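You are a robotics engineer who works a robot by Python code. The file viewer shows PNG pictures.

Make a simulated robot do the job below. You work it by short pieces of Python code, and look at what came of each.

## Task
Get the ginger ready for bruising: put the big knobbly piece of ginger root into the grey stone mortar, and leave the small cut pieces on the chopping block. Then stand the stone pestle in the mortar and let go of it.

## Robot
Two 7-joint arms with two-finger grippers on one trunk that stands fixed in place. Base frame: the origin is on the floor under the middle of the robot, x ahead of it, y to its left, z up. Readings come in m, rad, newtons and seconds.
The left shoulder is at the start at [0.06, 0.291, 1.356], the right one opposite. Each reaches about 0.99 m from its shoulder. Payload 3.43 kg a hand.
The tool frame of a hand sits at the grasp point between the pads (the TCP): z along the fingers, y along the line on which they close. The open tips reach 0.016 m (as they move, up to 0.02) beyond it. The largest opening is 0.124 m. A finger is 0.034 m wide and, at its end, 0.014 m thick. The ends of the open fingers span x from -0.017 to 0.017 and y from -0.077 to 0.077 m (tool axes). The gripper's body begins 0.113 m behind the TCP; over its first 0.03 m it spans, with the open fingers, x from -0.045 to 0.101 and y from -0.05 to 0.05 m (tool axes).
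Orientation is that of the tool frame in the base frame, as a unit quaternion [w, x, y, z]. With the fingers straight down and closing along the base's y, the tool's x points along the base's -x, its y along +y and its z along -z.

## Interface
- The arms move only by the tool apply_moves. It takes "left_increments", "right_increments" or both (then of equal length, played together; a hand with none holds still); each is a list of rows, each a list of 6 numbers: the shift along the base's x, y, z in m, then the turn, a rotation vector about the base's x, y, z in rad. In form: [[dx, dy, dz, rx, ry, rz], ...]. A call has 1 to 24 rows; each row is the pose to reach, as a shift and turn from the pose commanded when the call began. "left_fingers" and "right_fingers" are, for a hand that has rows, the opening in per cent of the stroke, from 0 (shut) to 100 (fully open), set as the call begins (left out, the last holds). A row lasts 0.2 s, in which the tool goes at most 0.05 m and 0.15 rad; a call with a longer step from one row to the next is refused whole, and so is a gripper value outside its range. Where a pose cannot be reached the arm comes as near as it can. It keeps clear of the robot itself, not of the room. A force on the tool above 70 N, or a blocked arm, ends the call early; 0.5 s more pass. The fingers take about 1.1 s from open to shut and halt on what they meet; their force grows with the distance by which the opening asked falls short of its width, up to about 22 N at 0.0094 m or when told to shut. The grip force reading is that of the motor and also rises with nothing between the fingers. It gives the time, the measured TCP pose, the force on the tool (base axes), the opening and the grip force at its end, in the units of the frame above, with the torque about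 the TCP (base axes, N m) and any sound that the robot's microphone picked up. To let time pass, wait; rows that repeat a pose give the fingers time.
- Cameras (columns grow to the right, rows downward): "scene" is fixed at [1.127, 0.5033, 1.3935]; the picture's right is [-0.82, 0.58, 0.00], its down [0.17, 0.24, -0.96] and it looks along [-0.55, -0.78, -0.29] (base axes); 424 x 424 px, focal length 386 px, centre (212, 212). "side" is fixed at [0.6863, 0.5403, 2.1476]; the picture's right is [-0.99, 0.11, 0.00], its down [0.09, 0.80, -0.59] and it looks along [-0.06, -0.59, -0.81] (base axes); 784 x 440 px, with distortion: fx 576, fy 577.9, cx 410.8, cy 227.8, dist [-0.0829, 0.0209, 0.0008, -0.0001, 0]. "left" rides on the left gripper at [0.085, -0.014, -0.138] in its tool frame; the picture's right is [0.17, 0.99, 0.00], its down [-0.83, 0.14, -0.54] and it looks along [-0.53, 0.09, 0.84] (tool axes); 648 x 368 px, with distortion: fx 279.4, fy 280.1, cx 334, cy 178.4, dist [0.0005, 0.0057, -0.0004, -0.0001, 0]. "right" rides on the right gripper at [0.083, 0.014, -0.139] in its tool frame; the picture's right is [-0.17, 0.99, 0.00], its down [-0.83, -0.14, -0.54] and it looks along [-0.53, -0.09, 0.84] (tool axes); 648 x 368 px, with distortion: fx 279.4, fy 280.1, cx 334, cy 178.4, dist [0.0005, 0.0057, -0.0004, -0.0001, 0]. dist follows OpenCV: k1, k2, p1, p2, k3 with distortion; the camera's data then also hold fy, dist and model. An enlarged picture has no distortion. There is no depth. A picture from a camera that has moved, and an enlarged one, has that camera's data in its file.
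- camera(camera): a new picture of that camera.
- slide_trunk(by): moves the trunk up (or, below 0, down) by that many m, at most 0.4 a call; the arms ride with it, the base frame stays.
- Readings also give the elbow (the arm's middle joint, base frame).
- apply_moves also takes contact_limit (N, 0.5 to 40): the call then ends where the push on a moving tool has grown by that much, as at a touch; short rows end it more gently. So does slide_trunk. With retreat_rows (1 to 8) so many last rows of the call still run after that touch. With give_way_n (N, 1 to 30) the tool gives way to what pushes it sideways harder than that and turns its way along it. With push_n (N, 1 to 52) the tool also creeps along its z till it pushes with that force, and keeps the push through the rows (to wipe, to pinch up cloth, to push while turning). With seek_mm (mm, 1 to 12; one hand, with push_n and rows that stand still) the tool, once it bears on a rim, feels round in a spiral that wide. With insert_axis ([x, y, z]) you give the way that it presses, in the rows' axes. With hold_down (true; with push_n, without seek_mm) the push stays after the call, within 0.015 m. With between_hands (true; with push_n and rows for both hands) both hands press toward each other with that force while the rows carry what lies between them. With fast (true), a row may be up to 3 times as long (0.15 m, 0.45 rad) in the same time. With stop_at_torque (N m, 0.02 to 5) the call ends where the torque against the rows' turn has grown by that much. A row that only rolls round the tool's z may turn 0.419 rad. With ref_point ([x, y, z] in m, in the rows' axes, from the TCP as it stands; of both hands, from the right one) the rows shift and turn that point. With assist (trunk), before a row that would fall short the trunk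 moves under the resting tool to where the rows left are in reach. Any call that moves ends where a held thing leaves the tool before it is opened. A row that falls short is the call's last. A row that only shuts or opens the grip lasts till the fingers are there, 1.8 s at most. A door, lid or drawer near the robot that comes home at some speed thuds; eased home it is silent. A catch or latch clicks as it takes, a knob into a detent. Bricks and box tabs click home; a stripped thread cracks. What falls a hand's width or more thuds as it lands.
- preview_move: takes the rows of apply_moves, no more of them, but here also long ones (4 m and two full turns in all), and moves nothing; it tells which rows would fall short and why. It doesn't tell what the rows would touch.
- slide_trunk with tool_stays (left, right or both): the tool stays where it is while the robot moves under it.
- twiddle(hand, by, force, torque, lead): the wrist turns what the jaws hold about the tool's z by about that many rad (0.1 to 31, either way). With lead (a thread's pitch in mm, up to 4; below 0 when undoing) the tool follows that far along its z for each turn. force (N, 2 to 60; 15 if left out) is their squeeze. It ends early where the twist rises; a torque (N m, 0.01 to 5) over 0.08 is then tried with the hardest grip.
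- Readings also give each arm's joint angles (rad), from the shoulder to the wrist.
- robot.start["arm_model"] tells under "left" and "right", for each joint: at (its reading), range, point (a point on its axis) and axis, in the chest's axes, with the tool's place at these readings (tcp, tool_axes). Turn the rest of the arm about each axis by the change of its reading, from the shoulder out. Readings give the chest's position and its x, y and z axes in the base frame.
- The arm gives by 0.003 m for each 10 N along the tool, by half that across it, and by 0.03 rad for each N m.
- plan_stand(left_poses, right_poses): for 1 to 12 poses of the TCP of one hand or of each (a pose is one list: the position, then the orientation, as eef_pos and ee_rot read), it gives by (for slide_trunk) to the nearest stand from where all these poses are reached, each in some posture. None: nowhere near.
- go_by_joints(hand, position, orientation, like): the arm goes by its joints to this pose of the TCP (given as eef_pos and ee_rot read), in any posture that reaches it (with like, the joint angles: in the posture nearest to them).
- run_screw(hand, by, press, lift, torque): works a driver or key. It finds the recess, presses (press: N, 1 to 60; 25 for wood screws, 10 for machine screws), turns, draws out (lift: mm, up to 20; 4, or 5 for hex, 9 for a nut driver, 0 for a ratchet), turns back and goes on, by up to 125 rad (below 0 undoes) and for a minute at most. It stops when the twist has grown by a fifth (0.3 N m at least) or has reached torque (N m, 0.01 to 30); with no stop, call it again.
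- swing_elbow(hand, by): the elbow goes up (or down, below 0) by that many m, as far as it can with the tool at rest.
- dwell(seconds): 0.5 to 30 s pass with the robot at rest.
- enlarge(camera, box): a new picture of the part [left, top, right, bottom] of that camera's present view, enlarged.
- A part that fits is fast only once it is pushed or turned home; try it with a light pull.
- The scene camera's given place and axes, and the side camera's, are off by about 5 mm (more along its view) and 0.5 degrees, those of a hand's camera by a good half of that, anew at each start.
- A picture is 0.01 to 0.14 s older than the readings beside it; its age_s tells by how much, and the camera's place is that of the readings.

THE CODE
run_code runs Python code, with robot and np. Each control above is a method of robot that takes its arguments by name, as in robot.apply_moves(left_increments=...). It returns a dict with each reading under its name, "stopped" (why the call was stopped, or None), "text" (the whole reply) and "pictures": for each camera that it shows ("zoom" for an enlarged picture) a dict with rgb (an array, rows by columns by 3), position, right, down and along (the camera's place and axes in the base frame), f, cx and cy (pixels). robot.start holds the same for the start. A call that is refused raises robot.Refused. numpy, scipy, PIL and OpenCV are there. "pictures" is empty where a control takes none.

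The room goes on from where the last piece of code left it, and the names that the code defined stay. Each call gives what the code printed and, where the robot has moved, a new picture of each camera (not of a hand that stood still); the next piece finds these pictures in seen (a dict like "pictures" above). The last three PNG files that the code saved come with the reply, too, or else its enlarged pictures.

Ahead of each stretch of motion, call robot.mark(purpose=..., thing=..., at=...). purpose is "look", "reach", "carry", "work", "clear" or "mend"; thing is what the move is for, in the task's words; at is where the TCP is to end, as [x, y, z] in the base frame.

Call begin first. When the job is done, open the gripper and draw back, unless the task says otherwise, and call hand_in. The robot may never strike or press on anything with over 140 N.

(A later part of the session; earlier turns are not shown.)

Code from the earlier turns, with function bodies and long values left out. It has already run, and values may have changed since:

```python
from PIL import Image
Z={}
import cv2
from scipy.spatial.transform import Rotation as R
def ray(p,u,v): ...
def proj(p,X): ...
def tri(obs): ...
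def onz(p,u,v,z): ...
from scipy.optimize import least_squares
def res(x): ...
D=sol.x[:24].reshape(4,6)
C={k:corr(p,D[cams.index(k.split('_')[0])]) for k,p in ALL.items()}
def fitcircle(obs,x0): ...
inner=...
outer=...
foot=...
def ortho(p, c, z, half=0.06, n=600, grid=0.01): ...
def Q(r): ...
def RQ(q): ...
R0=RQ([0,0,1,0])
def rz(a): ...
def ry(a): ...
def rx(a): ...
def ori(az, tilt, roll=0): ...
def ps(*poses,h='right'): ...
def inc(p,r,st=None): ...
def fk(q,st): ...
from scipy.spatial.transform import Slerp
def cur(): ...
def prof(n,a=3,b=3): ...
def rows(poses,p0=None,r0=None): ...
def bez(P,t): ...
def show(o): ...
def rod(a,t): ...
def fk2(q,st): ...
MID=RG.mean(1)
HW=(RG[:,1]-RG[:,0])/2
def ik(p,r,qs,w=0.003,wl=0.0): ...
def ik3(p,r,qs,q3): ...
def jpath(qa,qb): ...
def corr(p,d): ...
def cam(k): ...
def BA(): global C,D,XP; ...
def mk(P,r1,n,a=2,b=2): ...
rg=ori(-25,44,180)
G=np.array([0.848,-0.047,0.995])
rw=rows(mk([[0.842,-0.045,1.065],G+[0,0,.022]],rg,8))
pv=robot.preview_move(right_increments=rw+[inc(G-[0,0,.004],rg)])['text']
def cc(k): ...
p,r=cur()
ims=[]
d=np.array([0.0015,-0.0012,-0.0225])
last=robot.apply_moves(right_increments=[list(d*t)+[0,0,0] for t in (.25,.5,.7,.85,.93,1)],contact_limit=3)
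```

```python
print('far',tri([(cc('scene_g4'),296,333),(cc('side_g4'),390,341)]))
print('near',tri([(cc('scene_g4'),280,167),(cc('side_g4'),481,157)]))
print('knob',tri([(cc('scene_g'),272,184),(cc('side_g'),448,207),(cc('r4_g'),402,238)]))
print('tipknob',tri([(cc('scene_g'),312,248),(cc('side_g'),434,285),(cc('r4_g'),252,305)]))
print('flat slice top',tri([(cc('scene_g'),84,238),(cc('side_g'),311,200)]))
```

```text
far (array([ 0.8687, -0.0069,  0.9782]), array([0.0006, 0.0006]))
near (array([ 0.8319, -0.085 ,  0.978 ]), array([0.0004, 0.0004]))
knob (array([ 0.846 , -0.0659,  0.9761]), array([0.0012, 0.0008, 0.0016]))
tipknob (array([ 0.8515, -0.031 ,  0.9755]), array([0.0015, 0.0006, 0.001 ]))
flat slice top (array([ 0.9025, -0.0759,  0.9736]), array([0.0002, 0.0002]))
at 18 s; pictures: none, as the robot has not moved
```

```python
last=robot.apply_moves(right_increments=[[0,0,-0.0014,0,0,0]]*3,right_fingers=30);show(last)
Z['r5_g']=robot.enlarge(camera='right',box=[225,70,445,205])['pictures']['zoom']
Z['scene_g5']=robot.enlarge(camera='scene',box=[115,290,185,360])['pictures']['zoom']
Z['side_g5']=robot.enlarge(camera='side',box=[255,290,345,370])['pictures']['zoom']
```

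```text
{'stopped': None, 'time_s': 19.0, 'right_eef_pos': [0.8488, -0.0469, 0.9938], 'right_ee_rot': [0.079, 0.905, -0.2, 0.367], 'right_wrist_force': [0.2, -0.7, 0.3], 'right_mean force': [0.01, -0.02, 0.49], 'right_torque': [0.03, 0.01, 0.01], 'right_opening': 0.0466, 'right_gripper_force': 17.4, 'right_joint angles': [1.815, -0.176, -0.869, 1.014, 0.48, -1.691, -2.473], 'right_elbow': [0.4568, -0.2002, 1.0381], "right joints allow a turn about the tool's z of": [1.222, -1.745], 'chest position': [0.0846, 0.0014, 1.1683]}
["right joints allow a turn about the tool's z of: [1.222, -1.745]"]
at 19 s; pictures: scene, right, side, 233_zoom.png, 234_zoom.png, 235_zoom.png
```

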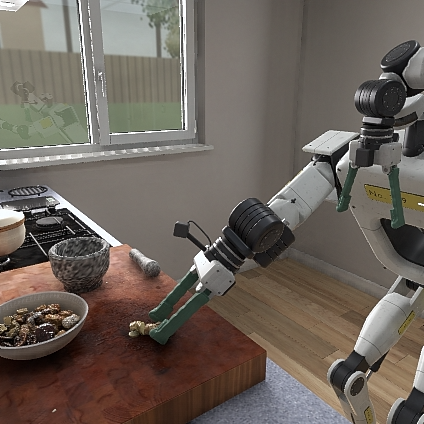

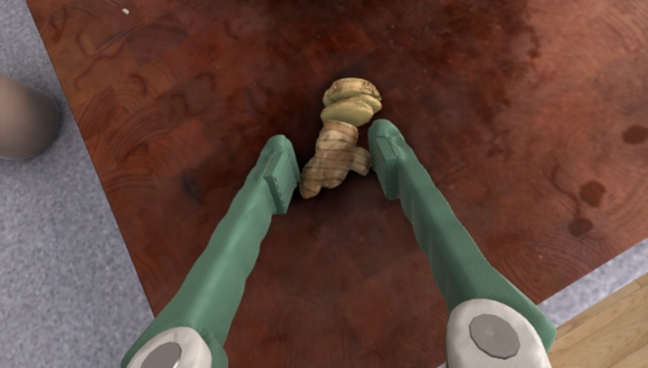

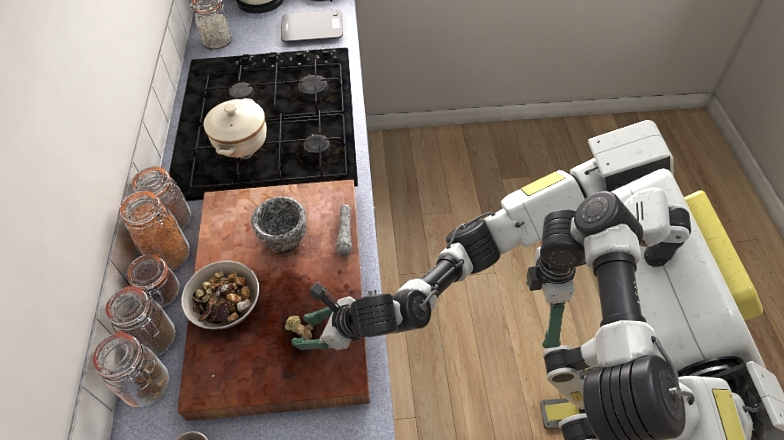

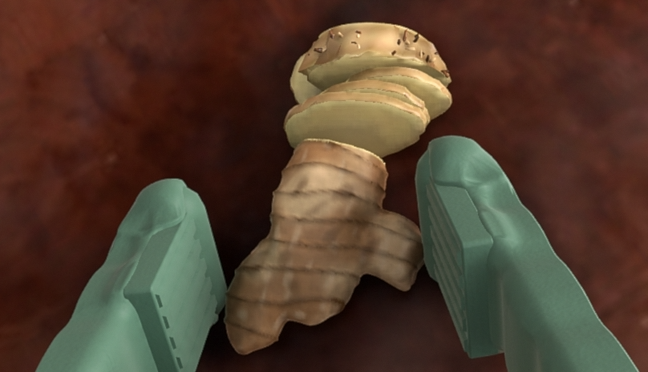

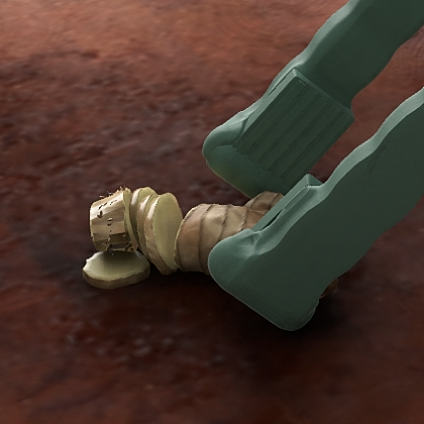

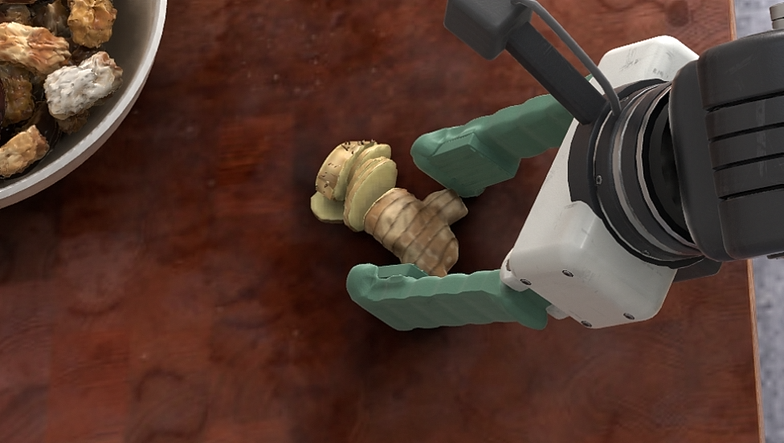

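```python
print('inner',fitcircle(inner,[.9,-.32,1.06,.05]));print('outer',fitcircle(outer,[.9,-.32,1.06,.06]));print('foot',fitcircle(foot,[.9,-.32,.97,.04]))
p,r=cur();Tg=(p,r)
robot.mark(purpose='carry',thing='big knobbly piece of ginger root',at=[0.906,-0.32,1.045])
rw=rows(mk([p+[-.010,.007,.008],p+[-.012,.005,.045]],r,6,3,1))
last=robot.apply_moves(right_increments=rw);show(last)
Z['r6_g']=robot.enlarge(camera='right',box=[225,70,445,205])['pictures']['zoom']
Z['scene_g6']=robot.enlarge(camera='scene',box=[110,270,200,360])['pictures']['zoom']
```

```text
inner (array([ 0.9068, -0.3197,  1.0613,  0.0507]), np.float64(0.0030763048718751573))
outer (array([ 0.9071, -0.3198,  1.0602,  0.0646]), np.float64(0.0010849367111757796))
foot (array([ 0.9073, -0.3194,  0.9715,  0.0425]), np.float64(0.0014727777765793093))
rows 6 max step 0.015 0.0
{'stopped': None, 'time_s': 20.6, 'right_eef_pos': [0.8374, -0.0419, 1.0383], 'right_ee_rot': [0.079, 0.905, -0.2, 0.367], 'right_wrist_force': [-0.3, 0.3, -1.0], 'right_torque': [-0.01, 0.0, 0.01], 'right_opening': 0.0466, 'right_gripper_force': 17.4, 'right_joint angles': [1.874, -0.176, -0.862, 1.058, 0.454, -1.782, -2.468], 'right_elbow': [0.4641, -0.198, 1.0615], "right joints allow a turn about the tool's z of": [1.222, -1.396], 'chest position': [0.0846, 0.0015, 1.1683]}
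["right joints allow a turn about the tool's z of: [1.222, -1.396]"]
at 21 s; pictures: scene, right, side, 238_zoom.png, 239_zoom.png
```

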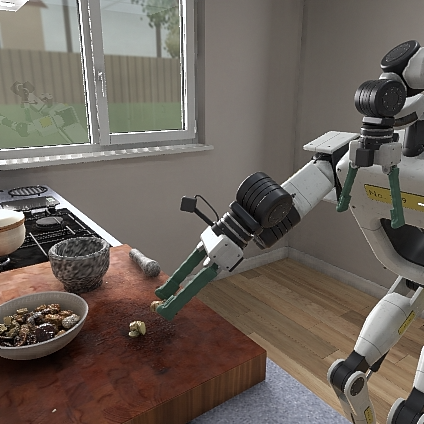

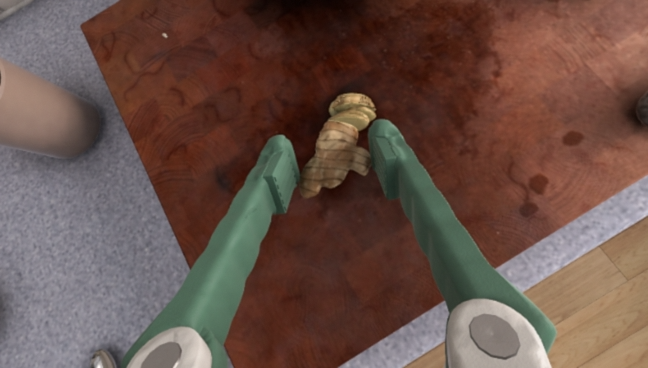

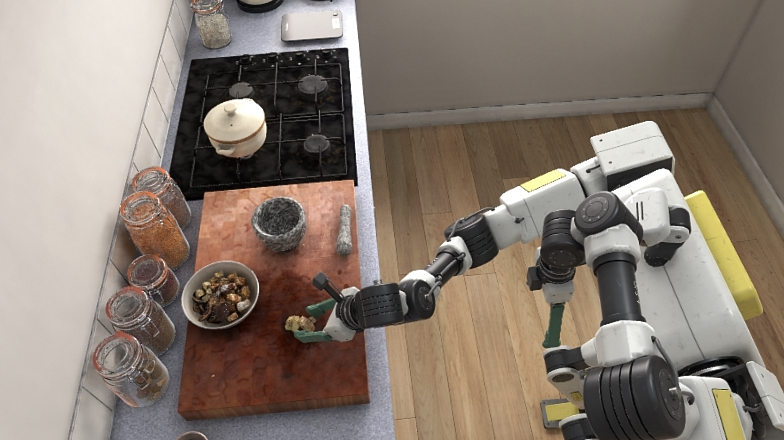

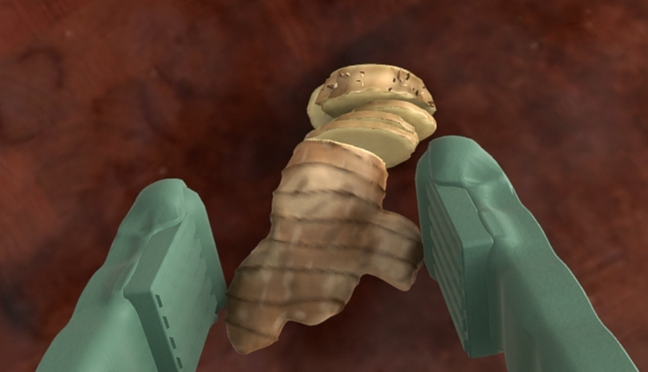

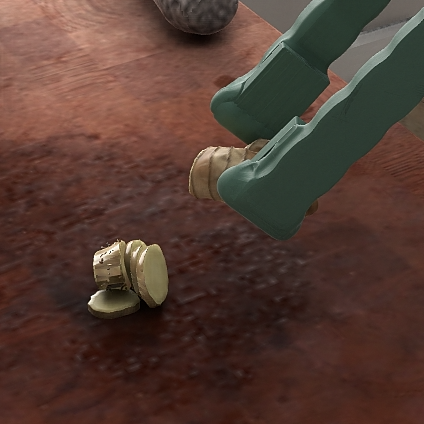

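```python
p,r=cur();M=np.array([0.907,-0.3197,1.061])
rw=rows(mk([p+[-.005,-.02,.085],[0.885,-0.315,1.14],[0.899,-0.3197,1.098]],ori(0,38,180),16,2,4))
pv=robot.preview_move(right_increments=rw+[inc([0.911,-0.3197,1.036],ori(0,35,180))])['text'];print(pv)
if 'short' not in pv:
    last=robot.apply_moves(right_increments=rw);show(last)
    Z['r7_m']=robot.enlarge(camera='right',box=[180,60,490,240])['pictures']['zoom']
    Z['scene_m7']=robot.enlarge(camera='scene',box=[35,195,135,295])['pictures']['zoom']
    Z['side_m7']=robot.enlarge(camera='side',box=[235,170,335,260])['pictures']['zoom']
```

```text
rows 16 max step 0.0316 0.0343
every row is in reach
{'stopped': None, 'time_s': 24.1, 'right_eef_pos': [0.8987, -0.3205, 1.0965], 'right_ee_rot': [0.002, 0.946, -0.002, 0.326], 'right_wrist_force': [-0.8, -0.3, -0.2], 'right_torque': [0.01, 0.0, 0.02], 'right_opening': 0.0466, 'right_gripper_force': 17.2, 'right_joint angles': [1.899, 0.042, 0.168, 1.042, -0.653, -1.681, -2.651], 'right_elbow': [0.4794, -0.3133, 1.0767], "right joints allow a turn about the tool's z of": [6.283, -1.396], 'chest position': [0.0845, -0.0001, 1.1683]}
["right joints allow a turn about the tool's z of: [6.283, -1.396]"]
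at 24 s; pictures: scene, right, side, 243_zoom.png, 244_zoom.png, 245_zoom.png
```

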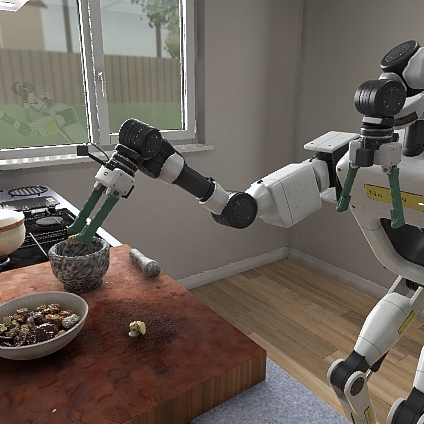

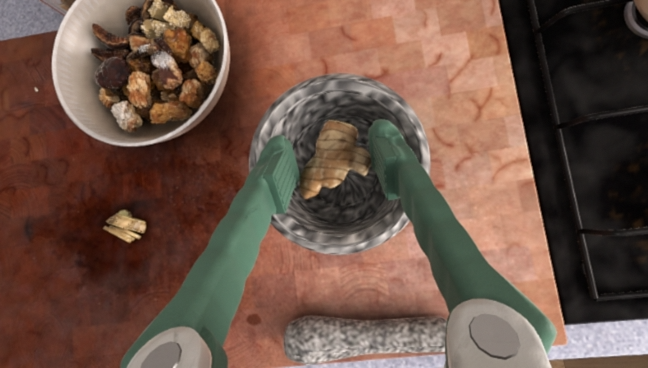

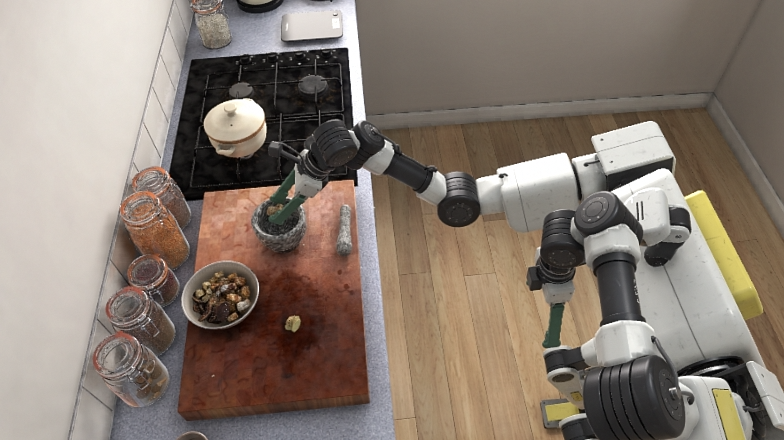

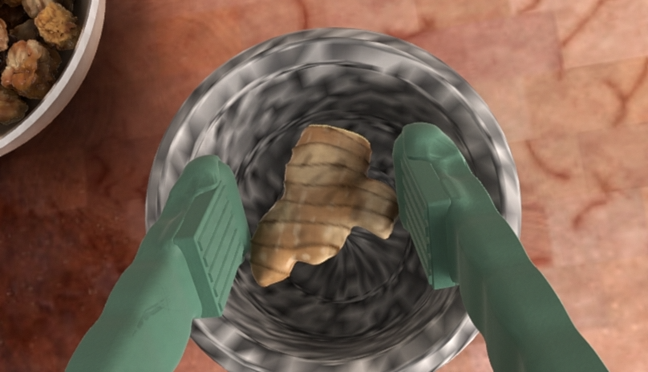

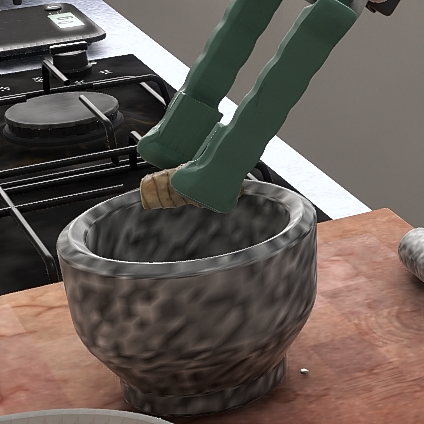

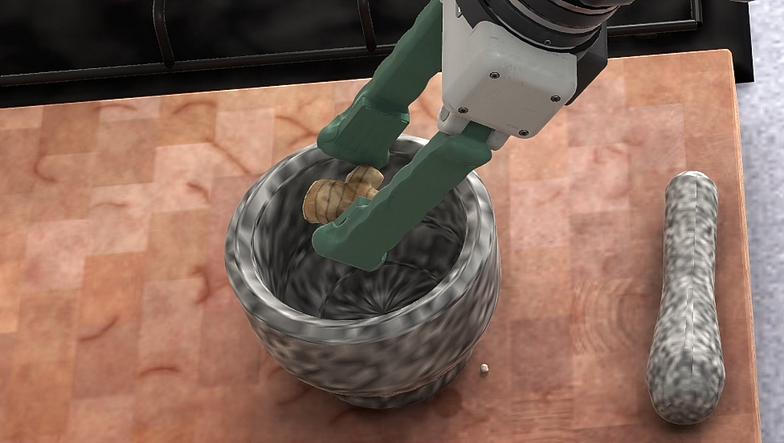

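```python
Z['r7']=seen['right']
Z['r7_p']=robot.enlarge(camera='right',box=[250,260,470,368])['pictures']['zoom']
for k in Z:C[k]=cc(k)
o7=[('r7_m',335,27),('r7_m',146,210),('r7_m',521,205),('r7_m',200,85),('r7_m',470,85),('r7',335,254)]
i7=[('r7_m',335,63),('r7_m',240,100),('r7_m',430,98),('r7_m',340,358),('r7_m',420,334),('r7_m',250,335)]
def fit2(obs,z):
    X=np.array([onz(C[k],u,v,z)[:2] for k,u,v in obs]);s=least_squares(lambda x:np.linalg.norm(X-x[:2],axis=1)-x[2],[.9,-.32,.05]);return s.x,np.abs(s.fun).max()
print(fit2(o7,1.058),fit2(i7,1.06))
print('floor',tri([(C['r7_m'],352,238),(C['side_m7'],385,307)]))
print('ring2',fitcircle([('r7_m',345,302),('r7_m',400,275),('r7_m',297,290),('side_m7',385,263),('side_m7',440,281),('side_m7',325,305),('side_m7',345,277)],[.907,-.32,1.0,.03]))
print('ring1',fitcircle([('r7_m',345,112),('r7_m',265,140),('r7_m',345,338),('r7_m',410,308),('r7_m',262,316),('side_m',300,172),('side_m',235,198),('side_m',355,180)],[.907,-.32,1.02,.045]))
print('far',tri([(C['scene_m7'],224,198),(C['side_m7'],370,254)]),tri([(C['scene_m7'],186,180),(C['side_m7'],329,240)]))
print('near',tri([(C['scene_m7'],152,149),(C['side_m7'],333,141)]))
p,r=cur();print([p+r.apply([sx*.010,sy*(0.0466/2+.007),.012]) for sx,sy in [(-1,-1),(1,-1),(1,1)]])
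Image.fromarray(ortho(C['r7'],[0.907,-0.32],1.06,half=.08)).save('o.png')
```

```text
(array([ 0.9092, -0.3198,  0.0655]), np.float64(0.00017855036206183839)) (array([ 0.9088, -0.3213,  0.0514]), np.float64(0.0005557109394919713))
floor (array([ 0.9058, -0.3244,  0.9938]), array([0.0012, 0.0012]))
ring2 (array([ 0.9066, -0.32  ,  0.9951,  0.0316]), np.float64(0.0010851121827486314))
ring1 (array([ 0.9079, -0.3186,  1.0231,  0.0466]), np.float64(0.002939032556748912))
far (array([ 0.8974, -0.2885,  1.0842]), array([0.0002, 0.0002])) (array([ 0.9146, -0.2892,  1.0973]), array([0.0008, 0.0008]))
near (array([ 0.9145, -0.3499,  1.0961]), array([0.0005, 0.0005]))
[array([ 0.8984, -0.2902,  1.0808]), array([ 0.9141, -0.2903,  1.0931]), array([ 0.9138, -0.3509,  1.0933])]
at 24 s; pictures: o.png
```

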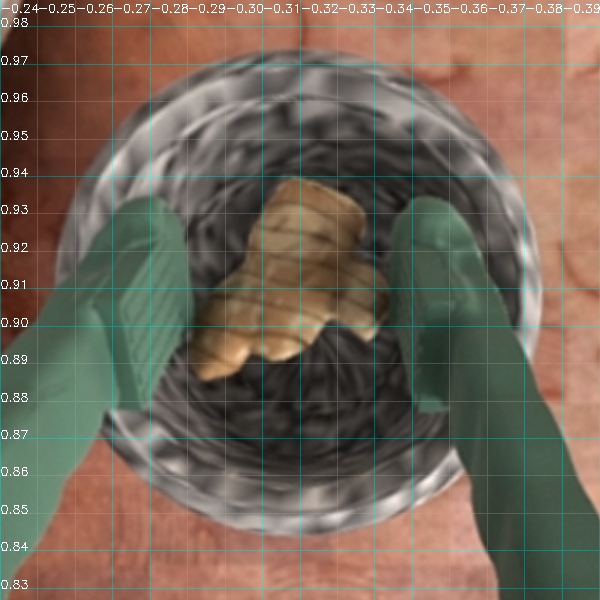

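```python
M=np.array([0.9075,-0.3205,1.059])
robot.mark(purpose='carry',thing='big knobbly piece of ginger root',at=[0.911,-0.3205,1.036])
rw=rows(mk([[0.906,-0.320,1.07],[0.9115,-0.320,1.037]],ori(0,35,180),8,1,2))
last=robot.apply_moves(right_increments=rw,contact_limit=3);show(last)
Z['r8_m']=robot.enlarge(camera='right',box=[160,50,510,280])['pictures']['zoom']
Z['scene_m8']=robot.enlarge(camera='scene',box=[35,195,135,295])['pictures']['zoom']
Z['side_m8']=robot.enlarge(camera='side',box=[235,170,335,260])['pictures']['zoom']
```

```text
rows 8 max step 0.0099 0.0082
{'stopped': None, 'time_s': 27.1, 'right_eef_pos': [0.9117, -0.3199, 1.0391], 'right_ee_rot': [-0.002, 0.954, 0.001, 0.301], 'right_wrist_force': [-0.8, -1.3, 0.2], 'right_torque': [-0.03, 0.03, -0.01], 'right_opening': 0.0466, 'right_gripper_force': 17.6, 'right_joint angles': [1.864, 0.073, 0.117, 0.939, -0.641, -1.583, -2.639], 'right_elbow': [0.4723, -0.3198, 1.0641], "right joints allow a turn about the tool's z of": [5.934, -2.269], 'chest position': [0.0844, -0.0, 1.1683]}
["right joints allow a turn about the tool's z of: [5.934, -2.269]"]
at 27 s; pictures: scene, right, side, 249_zoom.png, 250_zoom.png, 251_zoom.png
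```

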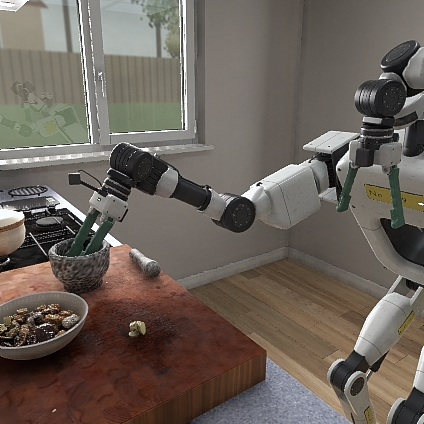

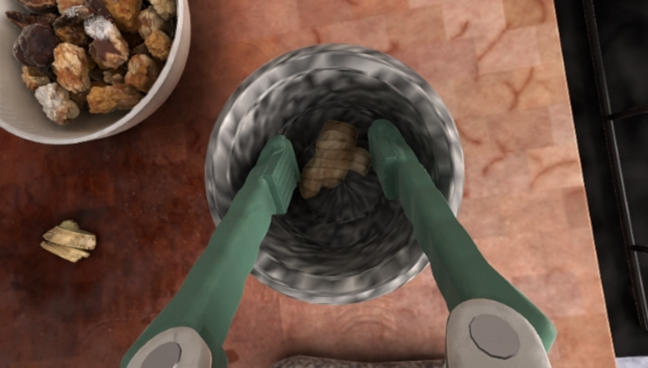

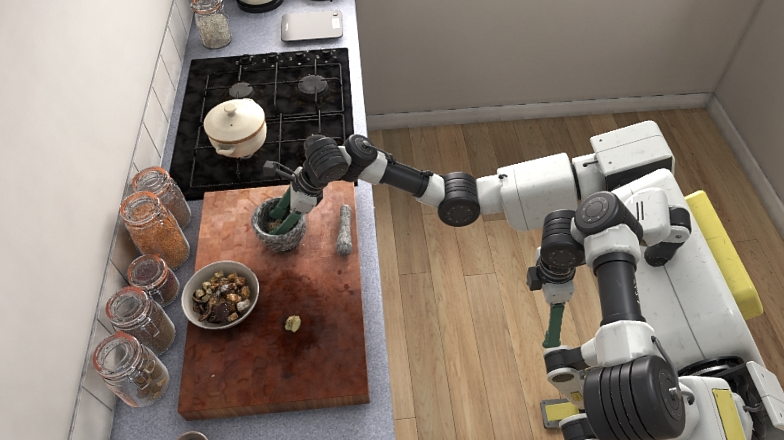

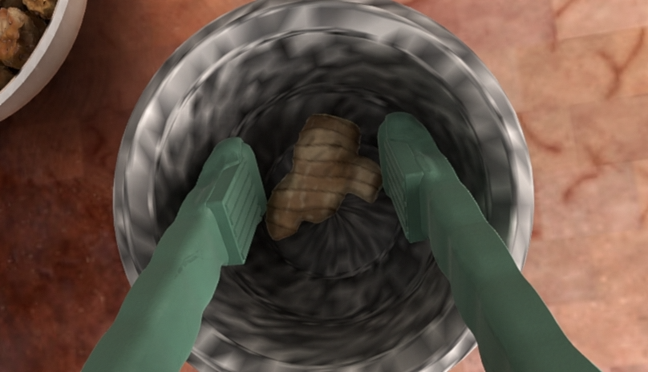

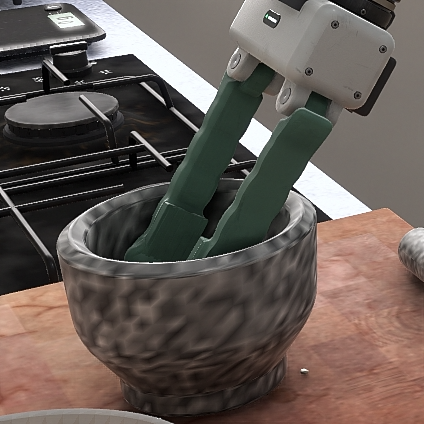

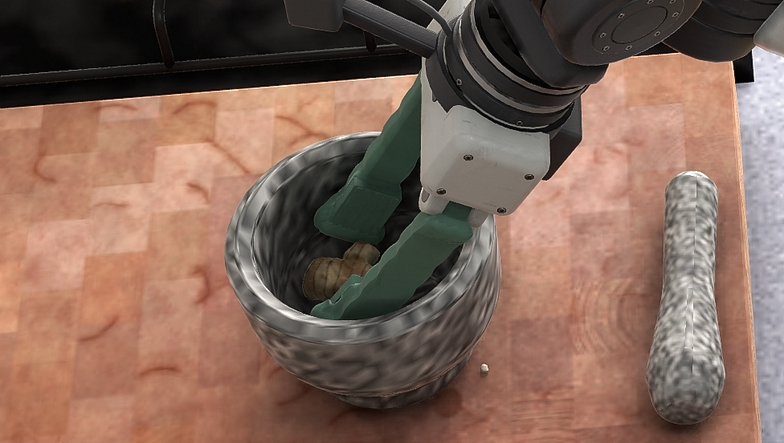

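```python
p,r=cur()
E=[0.872,-0.322,1.115]
rw=rows([(p,r)]*3+mk([p+[-.010,0,.04],E],ori(0,41,180),7,3,1))
pv=robot.preview_move(right_increments=rw)['text'];print(pv)
if 'short' not in pv:
    robot.mark(purpose='clear',thing='big knobbly piece of ginger root',at=E)
    last=robot.apply_moves(right_increments=rw,right_fingers=44);show(last)
    Z['r9']=last['pictures'].get('right')
    Z['r9_m']=robot.enlarge(camera='right',box=[190,40,490,230])['pictures']['zoom']
    Z['r9_p']=robot.enlarge(camera='right',box=[250,240,480,368])['pictures']['zoom']
    Z['side_m9']=robot.enlarge(camera='side',box=[240,185,320,260])['pictures']['zoom']
```

```text
rows 10 max step 0.018 0.0209
every row is in reach
{'stopped': None, 'time_s': 29.7, 'right_eef_pos': [0.872, -0.3225, 1.1141], 'right_ee_rot': [0.001, 0.938, 0.002, 0.347], 'right_wrist_force': [0.1, 0.3, -0.1], 'right_torque': [0.0, -0.02, 0.0], 'right_opening': 0.0541, 'right_gripper_force': 0.0, 'right_joint angles': [1.848, -0.012, 0.274, 1.222, -0.745, -1.784, -2.646], 'right_elbow': [0.4765, -0.293, 1.0574], "right joints allow a turn about the tool's z of": [6.283, -0.873], 'chest position': [0.0843, -0.0, 1.1683]}
["right joints allow a turn about the tool's z of: [6.283, -0.873]"]
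at 30 s; pictures: scene, right, side, 255_zoom.png, 256_zoom.png, 257_zoom.png
```

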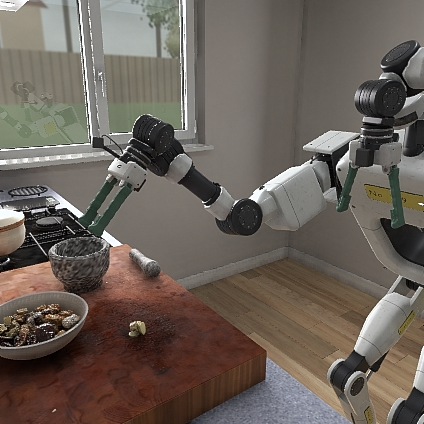

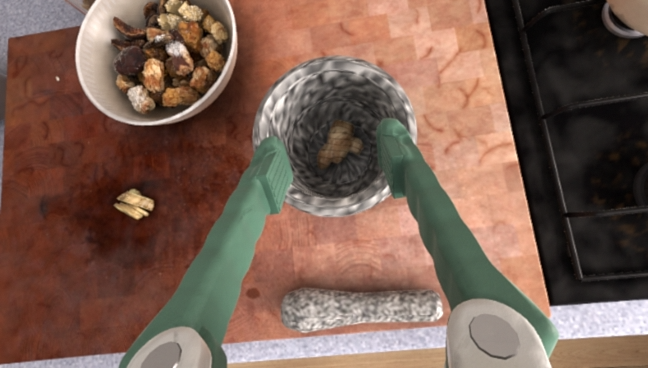

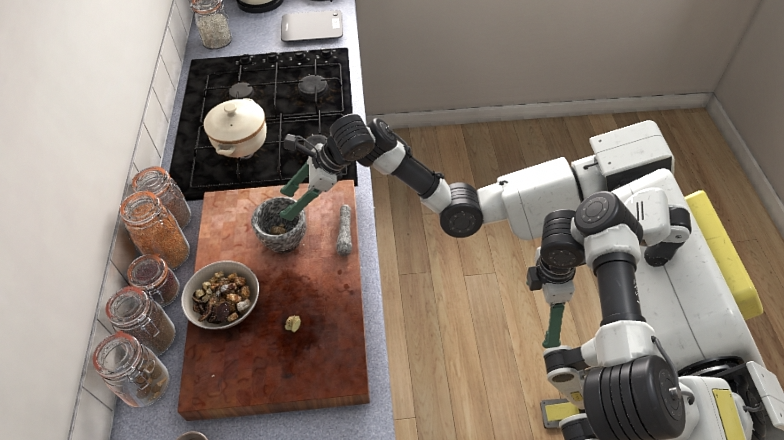

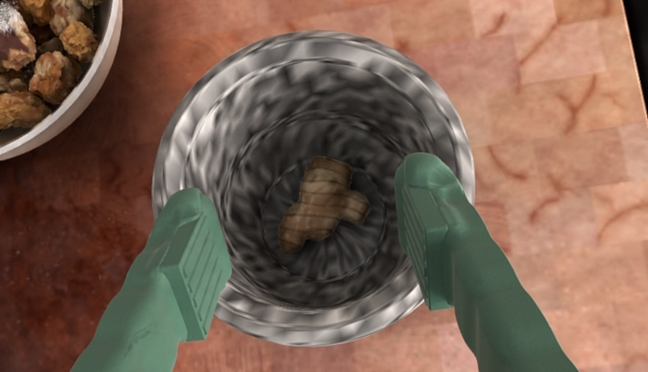

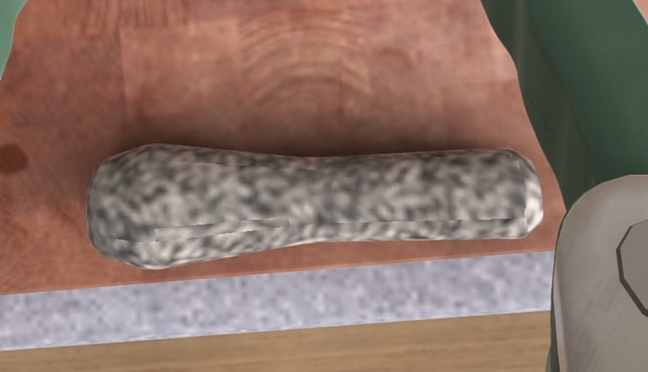

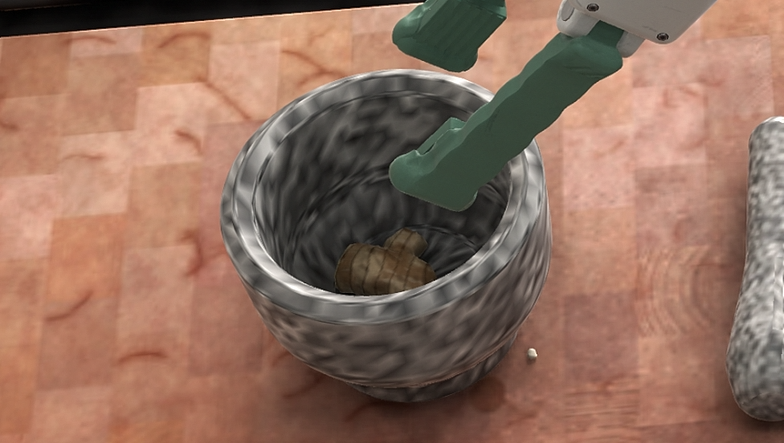

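```python
Z['r9']=seen['right']
for k in Z:C[k]=cc(k)
a=ortho(C['r9_m'],M,1.002,half=.06);a=(255*(a/255.)**.6).astype(np.uint8)
Image.fromarray(np.hstack([a,ortho(C['r9_p'],[.755,-.32],.986,half=.09)])).save('o.png')
print('thin',tri([(C['r9_p'],513,193),(C['right_p2'],105,185),(C['right_p'],132,191)]))
print('thick',tri([(C['r9_p'],156,206),(C['right_p2'],502,179),(C['right_p'],476,176)]))
print('waist',tri([(C['r9_p'],318,199),(C['right_p2'],335,180),(C['right_p'],325,184)]))
p,r=cur()
for b in (0,15):
    rP=rz(-3.5)*rx(b)*rz(90)*R0
    rw=rows(mk([[.80,-.34,1.12],[.753,-.345,1.09],[.753,-.345,.993]],rP,20,2,4))
    print(robot.preview_move(right_increments=rw)['text'])
qn=np.array(last['right_joint angles'])
q=qn
for q3 in np.arange(0,-2.6,-0.25):
    q,e=ik3(p,r,q,q3);print(q.round(2),round(e,4),fk(q,last)[2][3])
```

```text
thin (array([ 0.7506, -0.3893,  0.9848]), array([0.0005, 0.0014, 0.0018]))
thick (array([ 0.7585, -0.2679,  0.9907]), array([0.0006, 0.0014, 0.0019]))
waist (array([ 0.7553, -0.3208,  0.988 ]), array([0.0034, 0.0018, 0.0019]))
rows 20 max step 0.014 0.1029
right hand would fall short: row 6, 7, 8, 9, 10, 11, 12, 13, 14, 15, 16, 17, 18, 19, 20 (row 6: joint 6 at its end (1 is at the shoulder); short by 0.004 m and 0.035 rad; another posture of the arm reaches the last pose; with assist the robot looks for a place from which the rows are in reach)
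rows 20 max step 0.014 0.1084
right hand would fall short: row 6, 7, 8, 9, 10, 11, 12, 13, 14, 15, 16, 17, 18, 19, 20 (row 6: joint 6 at its end (1 is at the shoulder); short by 0.009 m and 0.087 rad; another posture of the arm reaches the last pose; with assist the robot looks for a place from which the rows are in reach)
[ 1.8   0.02  0.09  1.28 -0.23 -1.77 -3.  ] 0.011 [ 0.4694 -0.3014  1.0428]
[ 1.8   0.04  0.02  1.29 -0.16 -1.76 -3.  ] 0.0318 [ 0.469  -0.3057  1.0419]
[ 1.8   0.05 -0.06  1.29 -0.09 -1.76 -3.  ] 0.0527 [ 0.4684 -0.3101  1.0408]
[ 1.8   0.07 -0.14  1.3  -0.02 -1.76 -3.  ] 0.0735 [ 0.4678 -0.3148  1.0395]
[ 1.79  0.09 -0.22  1.31  0.06 -1.76 -3.  ] 0.0942 [ 0.4669 -0.3201  1.0382]
[ 1.79  0.12 -0.31  1.33  0.14 -1.77 -3.  ] 0.1148 [ 0.4659 -0.3262  1.0368]
[ 1.79  0.14 -0.4   1.35  0.23 -1.78 -3.  ] 0.1352 [ 0.4647 -0.3338  1.0356]
[ 1.79  0.18 -0.51  1.38  0.33 -1.79 -3.  ] 0.1554 [ 0.4633 -0.3437  1.0351]
[ 1.8   0.22 -0.64  1.43  0.47 -1.81 -3.  ] 0.1751 [ 0.4614 -0.358   1.0366]
[ 1.84  0.32 -0.88  1.52  0.71 -1.87 -3.  ] 0.1938 [ 0.4584 -0.3868  1.0474]
[ 2.17  0.52 -1.68  1.77  1.47 -2.01 -3.  ] 0.2048 [ 0.4498 -0.4554  1.1461]
at 30 s; pictures: scene, side, o.png
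```

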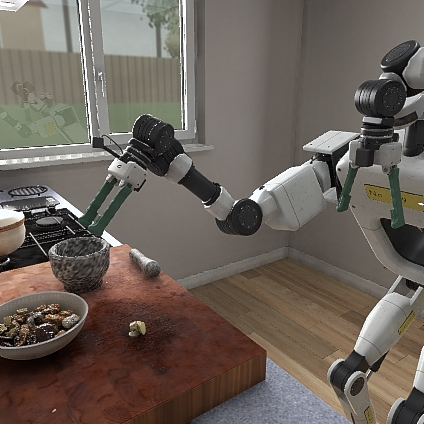

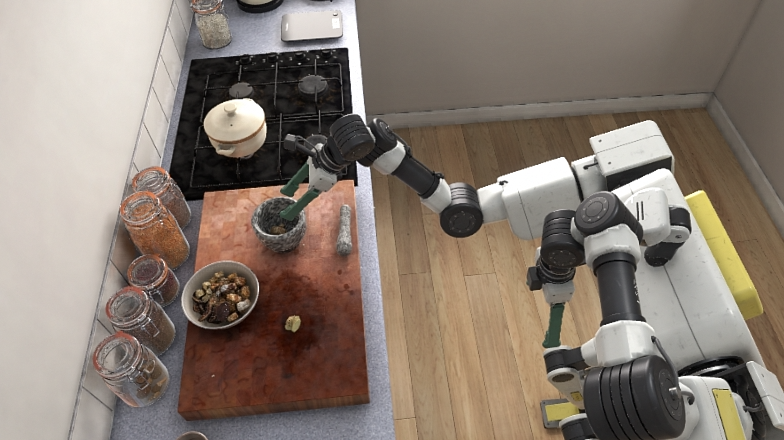

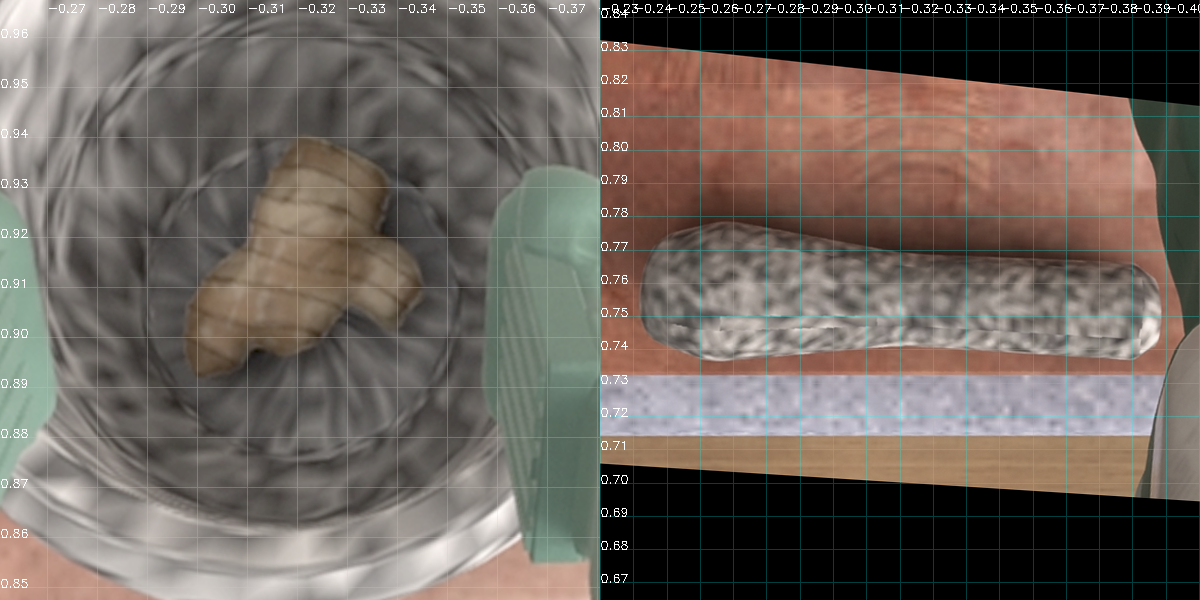

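```python
def jac(q):
    a,b=fk2(q,last);J=np.zeros((6,7))
    for i in range(7):
        d=q.copy();d[i]+=1e-5;a2,b2=fk2(d,last);J[:3,i]=(a2-a)/1e-5;W=(b2@np.linalg.inv(b));J[3:,i]=np.array([W[2,1]-W[1,2],W[0,2]-W[2,0],W[1,0]-W[0,1]])/2e-5
    return J
def selfm(q,sg=1,n=400):
    a0,b0=fk2(q,last);v=None;out=[]
    for i in range(n):
        J=jac(q);nv=np.linalg.svd(J)[2][-1]
        if v is None:
            if (fk(q+.01*nv,last)[2][3][2]-fk(q,last)[2][3][2])*sg<0:nv=-nv
        elif nv@v<0:nv=-nv
        v=nv;q=q+.02*v;a,b=fk2(q,last);q=q+np.linalg.pinv(J)@np.r_[a0-a,R.from_matrix(b0@b.T).as_rotvec()]
        out.append(q)
        if (np.abs(q-MID)>HW).any():break
    return out
o=selfm(qn)
for q in o[::15]+[o[-1]]:print(q.round(2),fk(q,last)[2][3])
rP=rz(-3.3)*rx(18)*rz(90)*R0
for zz,tl in [(1.10,0),(1.10,15),(1.12,25),(1.05,5),(0.993,0)]:
    pp=np.array([.754+0.002*tl,-.345,zz]);rr=ry(-tl)*rP
    q,e=ik(pp,rr,np.array([2.66,0.31,-2.43,0.83,-1.25,0.95,0.55]));print(zz,tl,q.round(2),round(e,4),jpath(qn,q))
    if tl==15:
        for t in np.linspace(0,1,11):
            a,b,P=fk(qn+(q-qn)*t,last);print('   ',a,b.apply([0,0,1]))
```

```text
[ 1.85 -0.01  0.28  1.22 -0.76 -1.78 -2.63] [ 0.4741 -0.2951  1.0587]
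[ 1.89 -0.01  0.33  1.16 -0.98 -1.79 -2.45] [ 0.4772 -0.2961  1.0715]
[ 1.93 -0.01  0.38  1.09 -1.2  -1.8  -2.27] [ 0.4803 -0.2995  1.087 ]
[ 1.98  0.01  0.41  1.   -1.4  -1.81 -2.08] [ 0.483  -0.3058  1.1049]
[ 1.99  0.01  0.41  0.96 -1.47 -1.81 -2.01] [ 0.4836 -0.3089  1.1112]
1.1 0 [ 2.78  0.28 -2.57  0.72 -1.27  1.25  0.47] 0.014 (np.float64(0.365), np.float64(1.036))
1.1 15 [ 2.77  0.47 -2.16  0.88 -1.23  0.78  0.53] 0.0001 (np.float64(0.312), np.float64(1.098))
    [ 0.8713 -0.3224  1.1125] [ 0.6496  0.0023 -0.7603]
    [ 0.9068 -0.2616  1.2055] [ 0.8259  0.0073 -0.5637]
    [ 0.9201 -0.1895  1.2694] [ 0.9137  0.09   -0.3964]
    [ 0.9192 -0.121   1.296 ] [ 0.9279  0.2127 -0.3062]
    [ 0.912  -0.0711  1.2869] [ 0.8914  0.331  -0.3096]
    [ 0.9032 -0.0512  1.2514] [ 0.8237  0.409  -0.3928]
    [ 0.8932 -0.0659  1.2032] [ 0.735   0.4312 -0.5233]
    [ 0.8791 -0.1125  1.156 ] [ 0.6288  0.4045 -0.6641]
    [ 0.8573 -0.1824  1.1202] [ 0.5074  0.3544 -0.7855]
    [ 0.8253 -0.2636  1.1012] [ 0.3796  0.3135 -0.8704]
    [ 0.784 -0.345  1.1  ] [ 0.2635  0.3086 -0.914 ]
1.12 25 [ 2.73  0.6  -1.91  1.01 -1.21  0.5   0.54] 0.0 (np.float64(0.287), np.float64(1.113))
1.05 5 [ 2.72  0.37 -2.37  0.8  -1.22  1.01  0.53] 0.0001 (np.float64(0.331), np.float64(1.033))
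0.993 0 [ 2.63  0.37 -2.39  0.79 -1.2   1.03  0.54] 0.0001 (np.float64(0.327), np.float64(0.978))
at 30 s; pictures: none, as the robot has not moved
```

```python
import io,contextlib
def rbez(Rs,t):
    Rs=list(Rs)
    while len(Rs)>1:Rs=[R.from_rotvec((b*a.inv()).as_rotvec()*t)*a for a,b in zip(Rs,Rs[1:])]
    return Rs[0]
def mk2(P,Rs,n,a=2,b=2):
    p0,r0=cur();return [(bez([p0]+P,t),rbez([r0]+Rs,t)) for t in prof(n,a,b)]
PG=np.array([.7535,-.345,.993])
def tryp(P,Rs,n=24):
    with contextlib.redirect_stdout(io.StringIO()):rw=rows(mk2(P,Rs,n,1,2))
    return robot.preview_move(right_increments=rw)['text'].replace('right hand would fall short: ','').replace('with assist the robot looks for a place from which the rows are in reach','')
for b in (18,35):
  rP=rz(-3.3)*rx(b)*rz(90)*R0
  for via,rv in [([.82,-.33,1.13],ori(60,50,180)),([.80,-.33,1.12],ori(87,60,180)),([.78,-.33,1.08],ori(80,80,180)),([.86,-.33,1.13],ori(30,25,180)),([.82,-.36,1.13],ori(-50,45,60)),([.84,-.28,1.16],ori(70,40,180))]:
    print(b,via,tryp([via,[.755,-.345,1.09],PG],[rv,rP,rP]))
```

```text
18 [0.82, -0.33, 1.13] row 7, 8, 9, 10, 11, 12, 13, 14, 15, 16, 17, 18, 19, 20, 21, 22, 23, 24 (row 7: joint 6, 7 at its end (1 is at the shoulder); short by 0.004 m and 0.035 rad; another posture of the arm reaches the last pose; )
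18 [0.8, -0.33, 1.12] row 4, 5, 6, 7, 8, 9, 10, 11, 12, 13, 14, 15, 16, 17, 18, 19, 20, 21, 22, 23, 24 (row 4: the arm would meet the robot's body; short by 0.01 m and 0.279 rad; another posture of the arm reaches the last pose; )
18 [0.78, -0.33, 1.08] row 4, 5, 6, 7, 8, 9, 10, 11, 12, 13, 14, 15, 16, 17, 18, 19, 20, 21, 22, 23, 24 (row 4: the arm would meet the robot's body; short by 0.008 m and 0.07 rad; another posture of the arm reaches the last pose; )
18 [0.86, -0.33, 1.13] row 9, 10, 11, 12, 13, 14, 15, 16, 17, 18, 19, 20, 21, 22, 23, 24 (row 9: joint 6, 7 at its end (1 is at the shoulder); short by 0.011 m and 0.122 rad; another posture of the arm reaches the last pose; )
18 [0.82, -0.36, 1.13] row 6, 7, 8, 9, 10, 11, 12, 13, 14, 15, 16, 17, 18, 19, 20, 21, 22, 23, 24 (row 6: joint 6, 7 at its end (1 is at the shoulder); short by 0.009 m and 0.087 rad; another posture of the arm reaches the last pose; )
18 [0.84, -0.28, 1.16] row 7, 8, 9, 10, 11, 12, 13, 14, 15, 16, 17, 18, 19, 20, 21, 22, 23, 24 (row 7: joint 6, 7 at its end (1 is at the shoulder); short by 0.008 m and 0.087 rad; another posture of the arm reaches the last pose; )
35 [0.82, -0.33, 1.13] row 7, 8, 9, 10, 11, 12, 13, 14, 15, 16, 17, 18, 19, 20, 21, 22, 23, 24 (row 7: joint 6, 7 at its end (1 is at the shoulder); short by 0.01 m and 0.105 rad; another posture of the arm reaches the last pose; )
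35 [0.8, -0.33, 1.12] row 4, 5, 6, 7, 8, 9, 10, 11, 12, 13, 14, 15, 16, 17, 18, 19, 20, 21, 22, 23, 24 (row 4: the arm would meet the robot's body; short by 0.01 m and 0.262 rad; another posture of the arm reaches the last pose; )
35 [0.78, -0.33, 1.08] row 4, 5, 6, 7, 8, 9, 10, 11, 12, 13, 14, 15, 16, 17, 18, 19, 20, 21, 22, 23, 24 (row 4: the arm would meet the robot's body; short by 0.009 m and 0.087 rad; another posture of the arm reaches the last pose; )
35 [0.86, -0.33, 1.13] row 16, 17, 18, 19, 20, 21, 22, 23, 24 (row 16: joint 4, 6 at its end (1 is at the shoulder); short by 0.006 m and 0.07 rad; another posture of the arm reaches the last pose; )
35 [0.82, -0.36, 1.13] row 6, 7, 8, 9, 10, 11, 12, 13, 14, 15, 16, 17, 18, 19, 20, 21, 22, 23, 24 (row 6: joint 6, 7 at its end (1 is at the shoulder); short by 0.01 m and 0.105 rad; another posture of the arm reaches the last pose; )
35 [0.84, -0.28, 1.16] row 6, 7, 8, 9, 10, 11, 12, 13, 14, 15, 16, 17, 18, 19, 20, 21, 22, 23, 24 (row 6: joint 6, 7 at its end (1 is at the shoulder); short by 0.004 m and 0.035 rad; another posture of the arm reaches the last pose; )
at 30 s; pictures: scene, side
```

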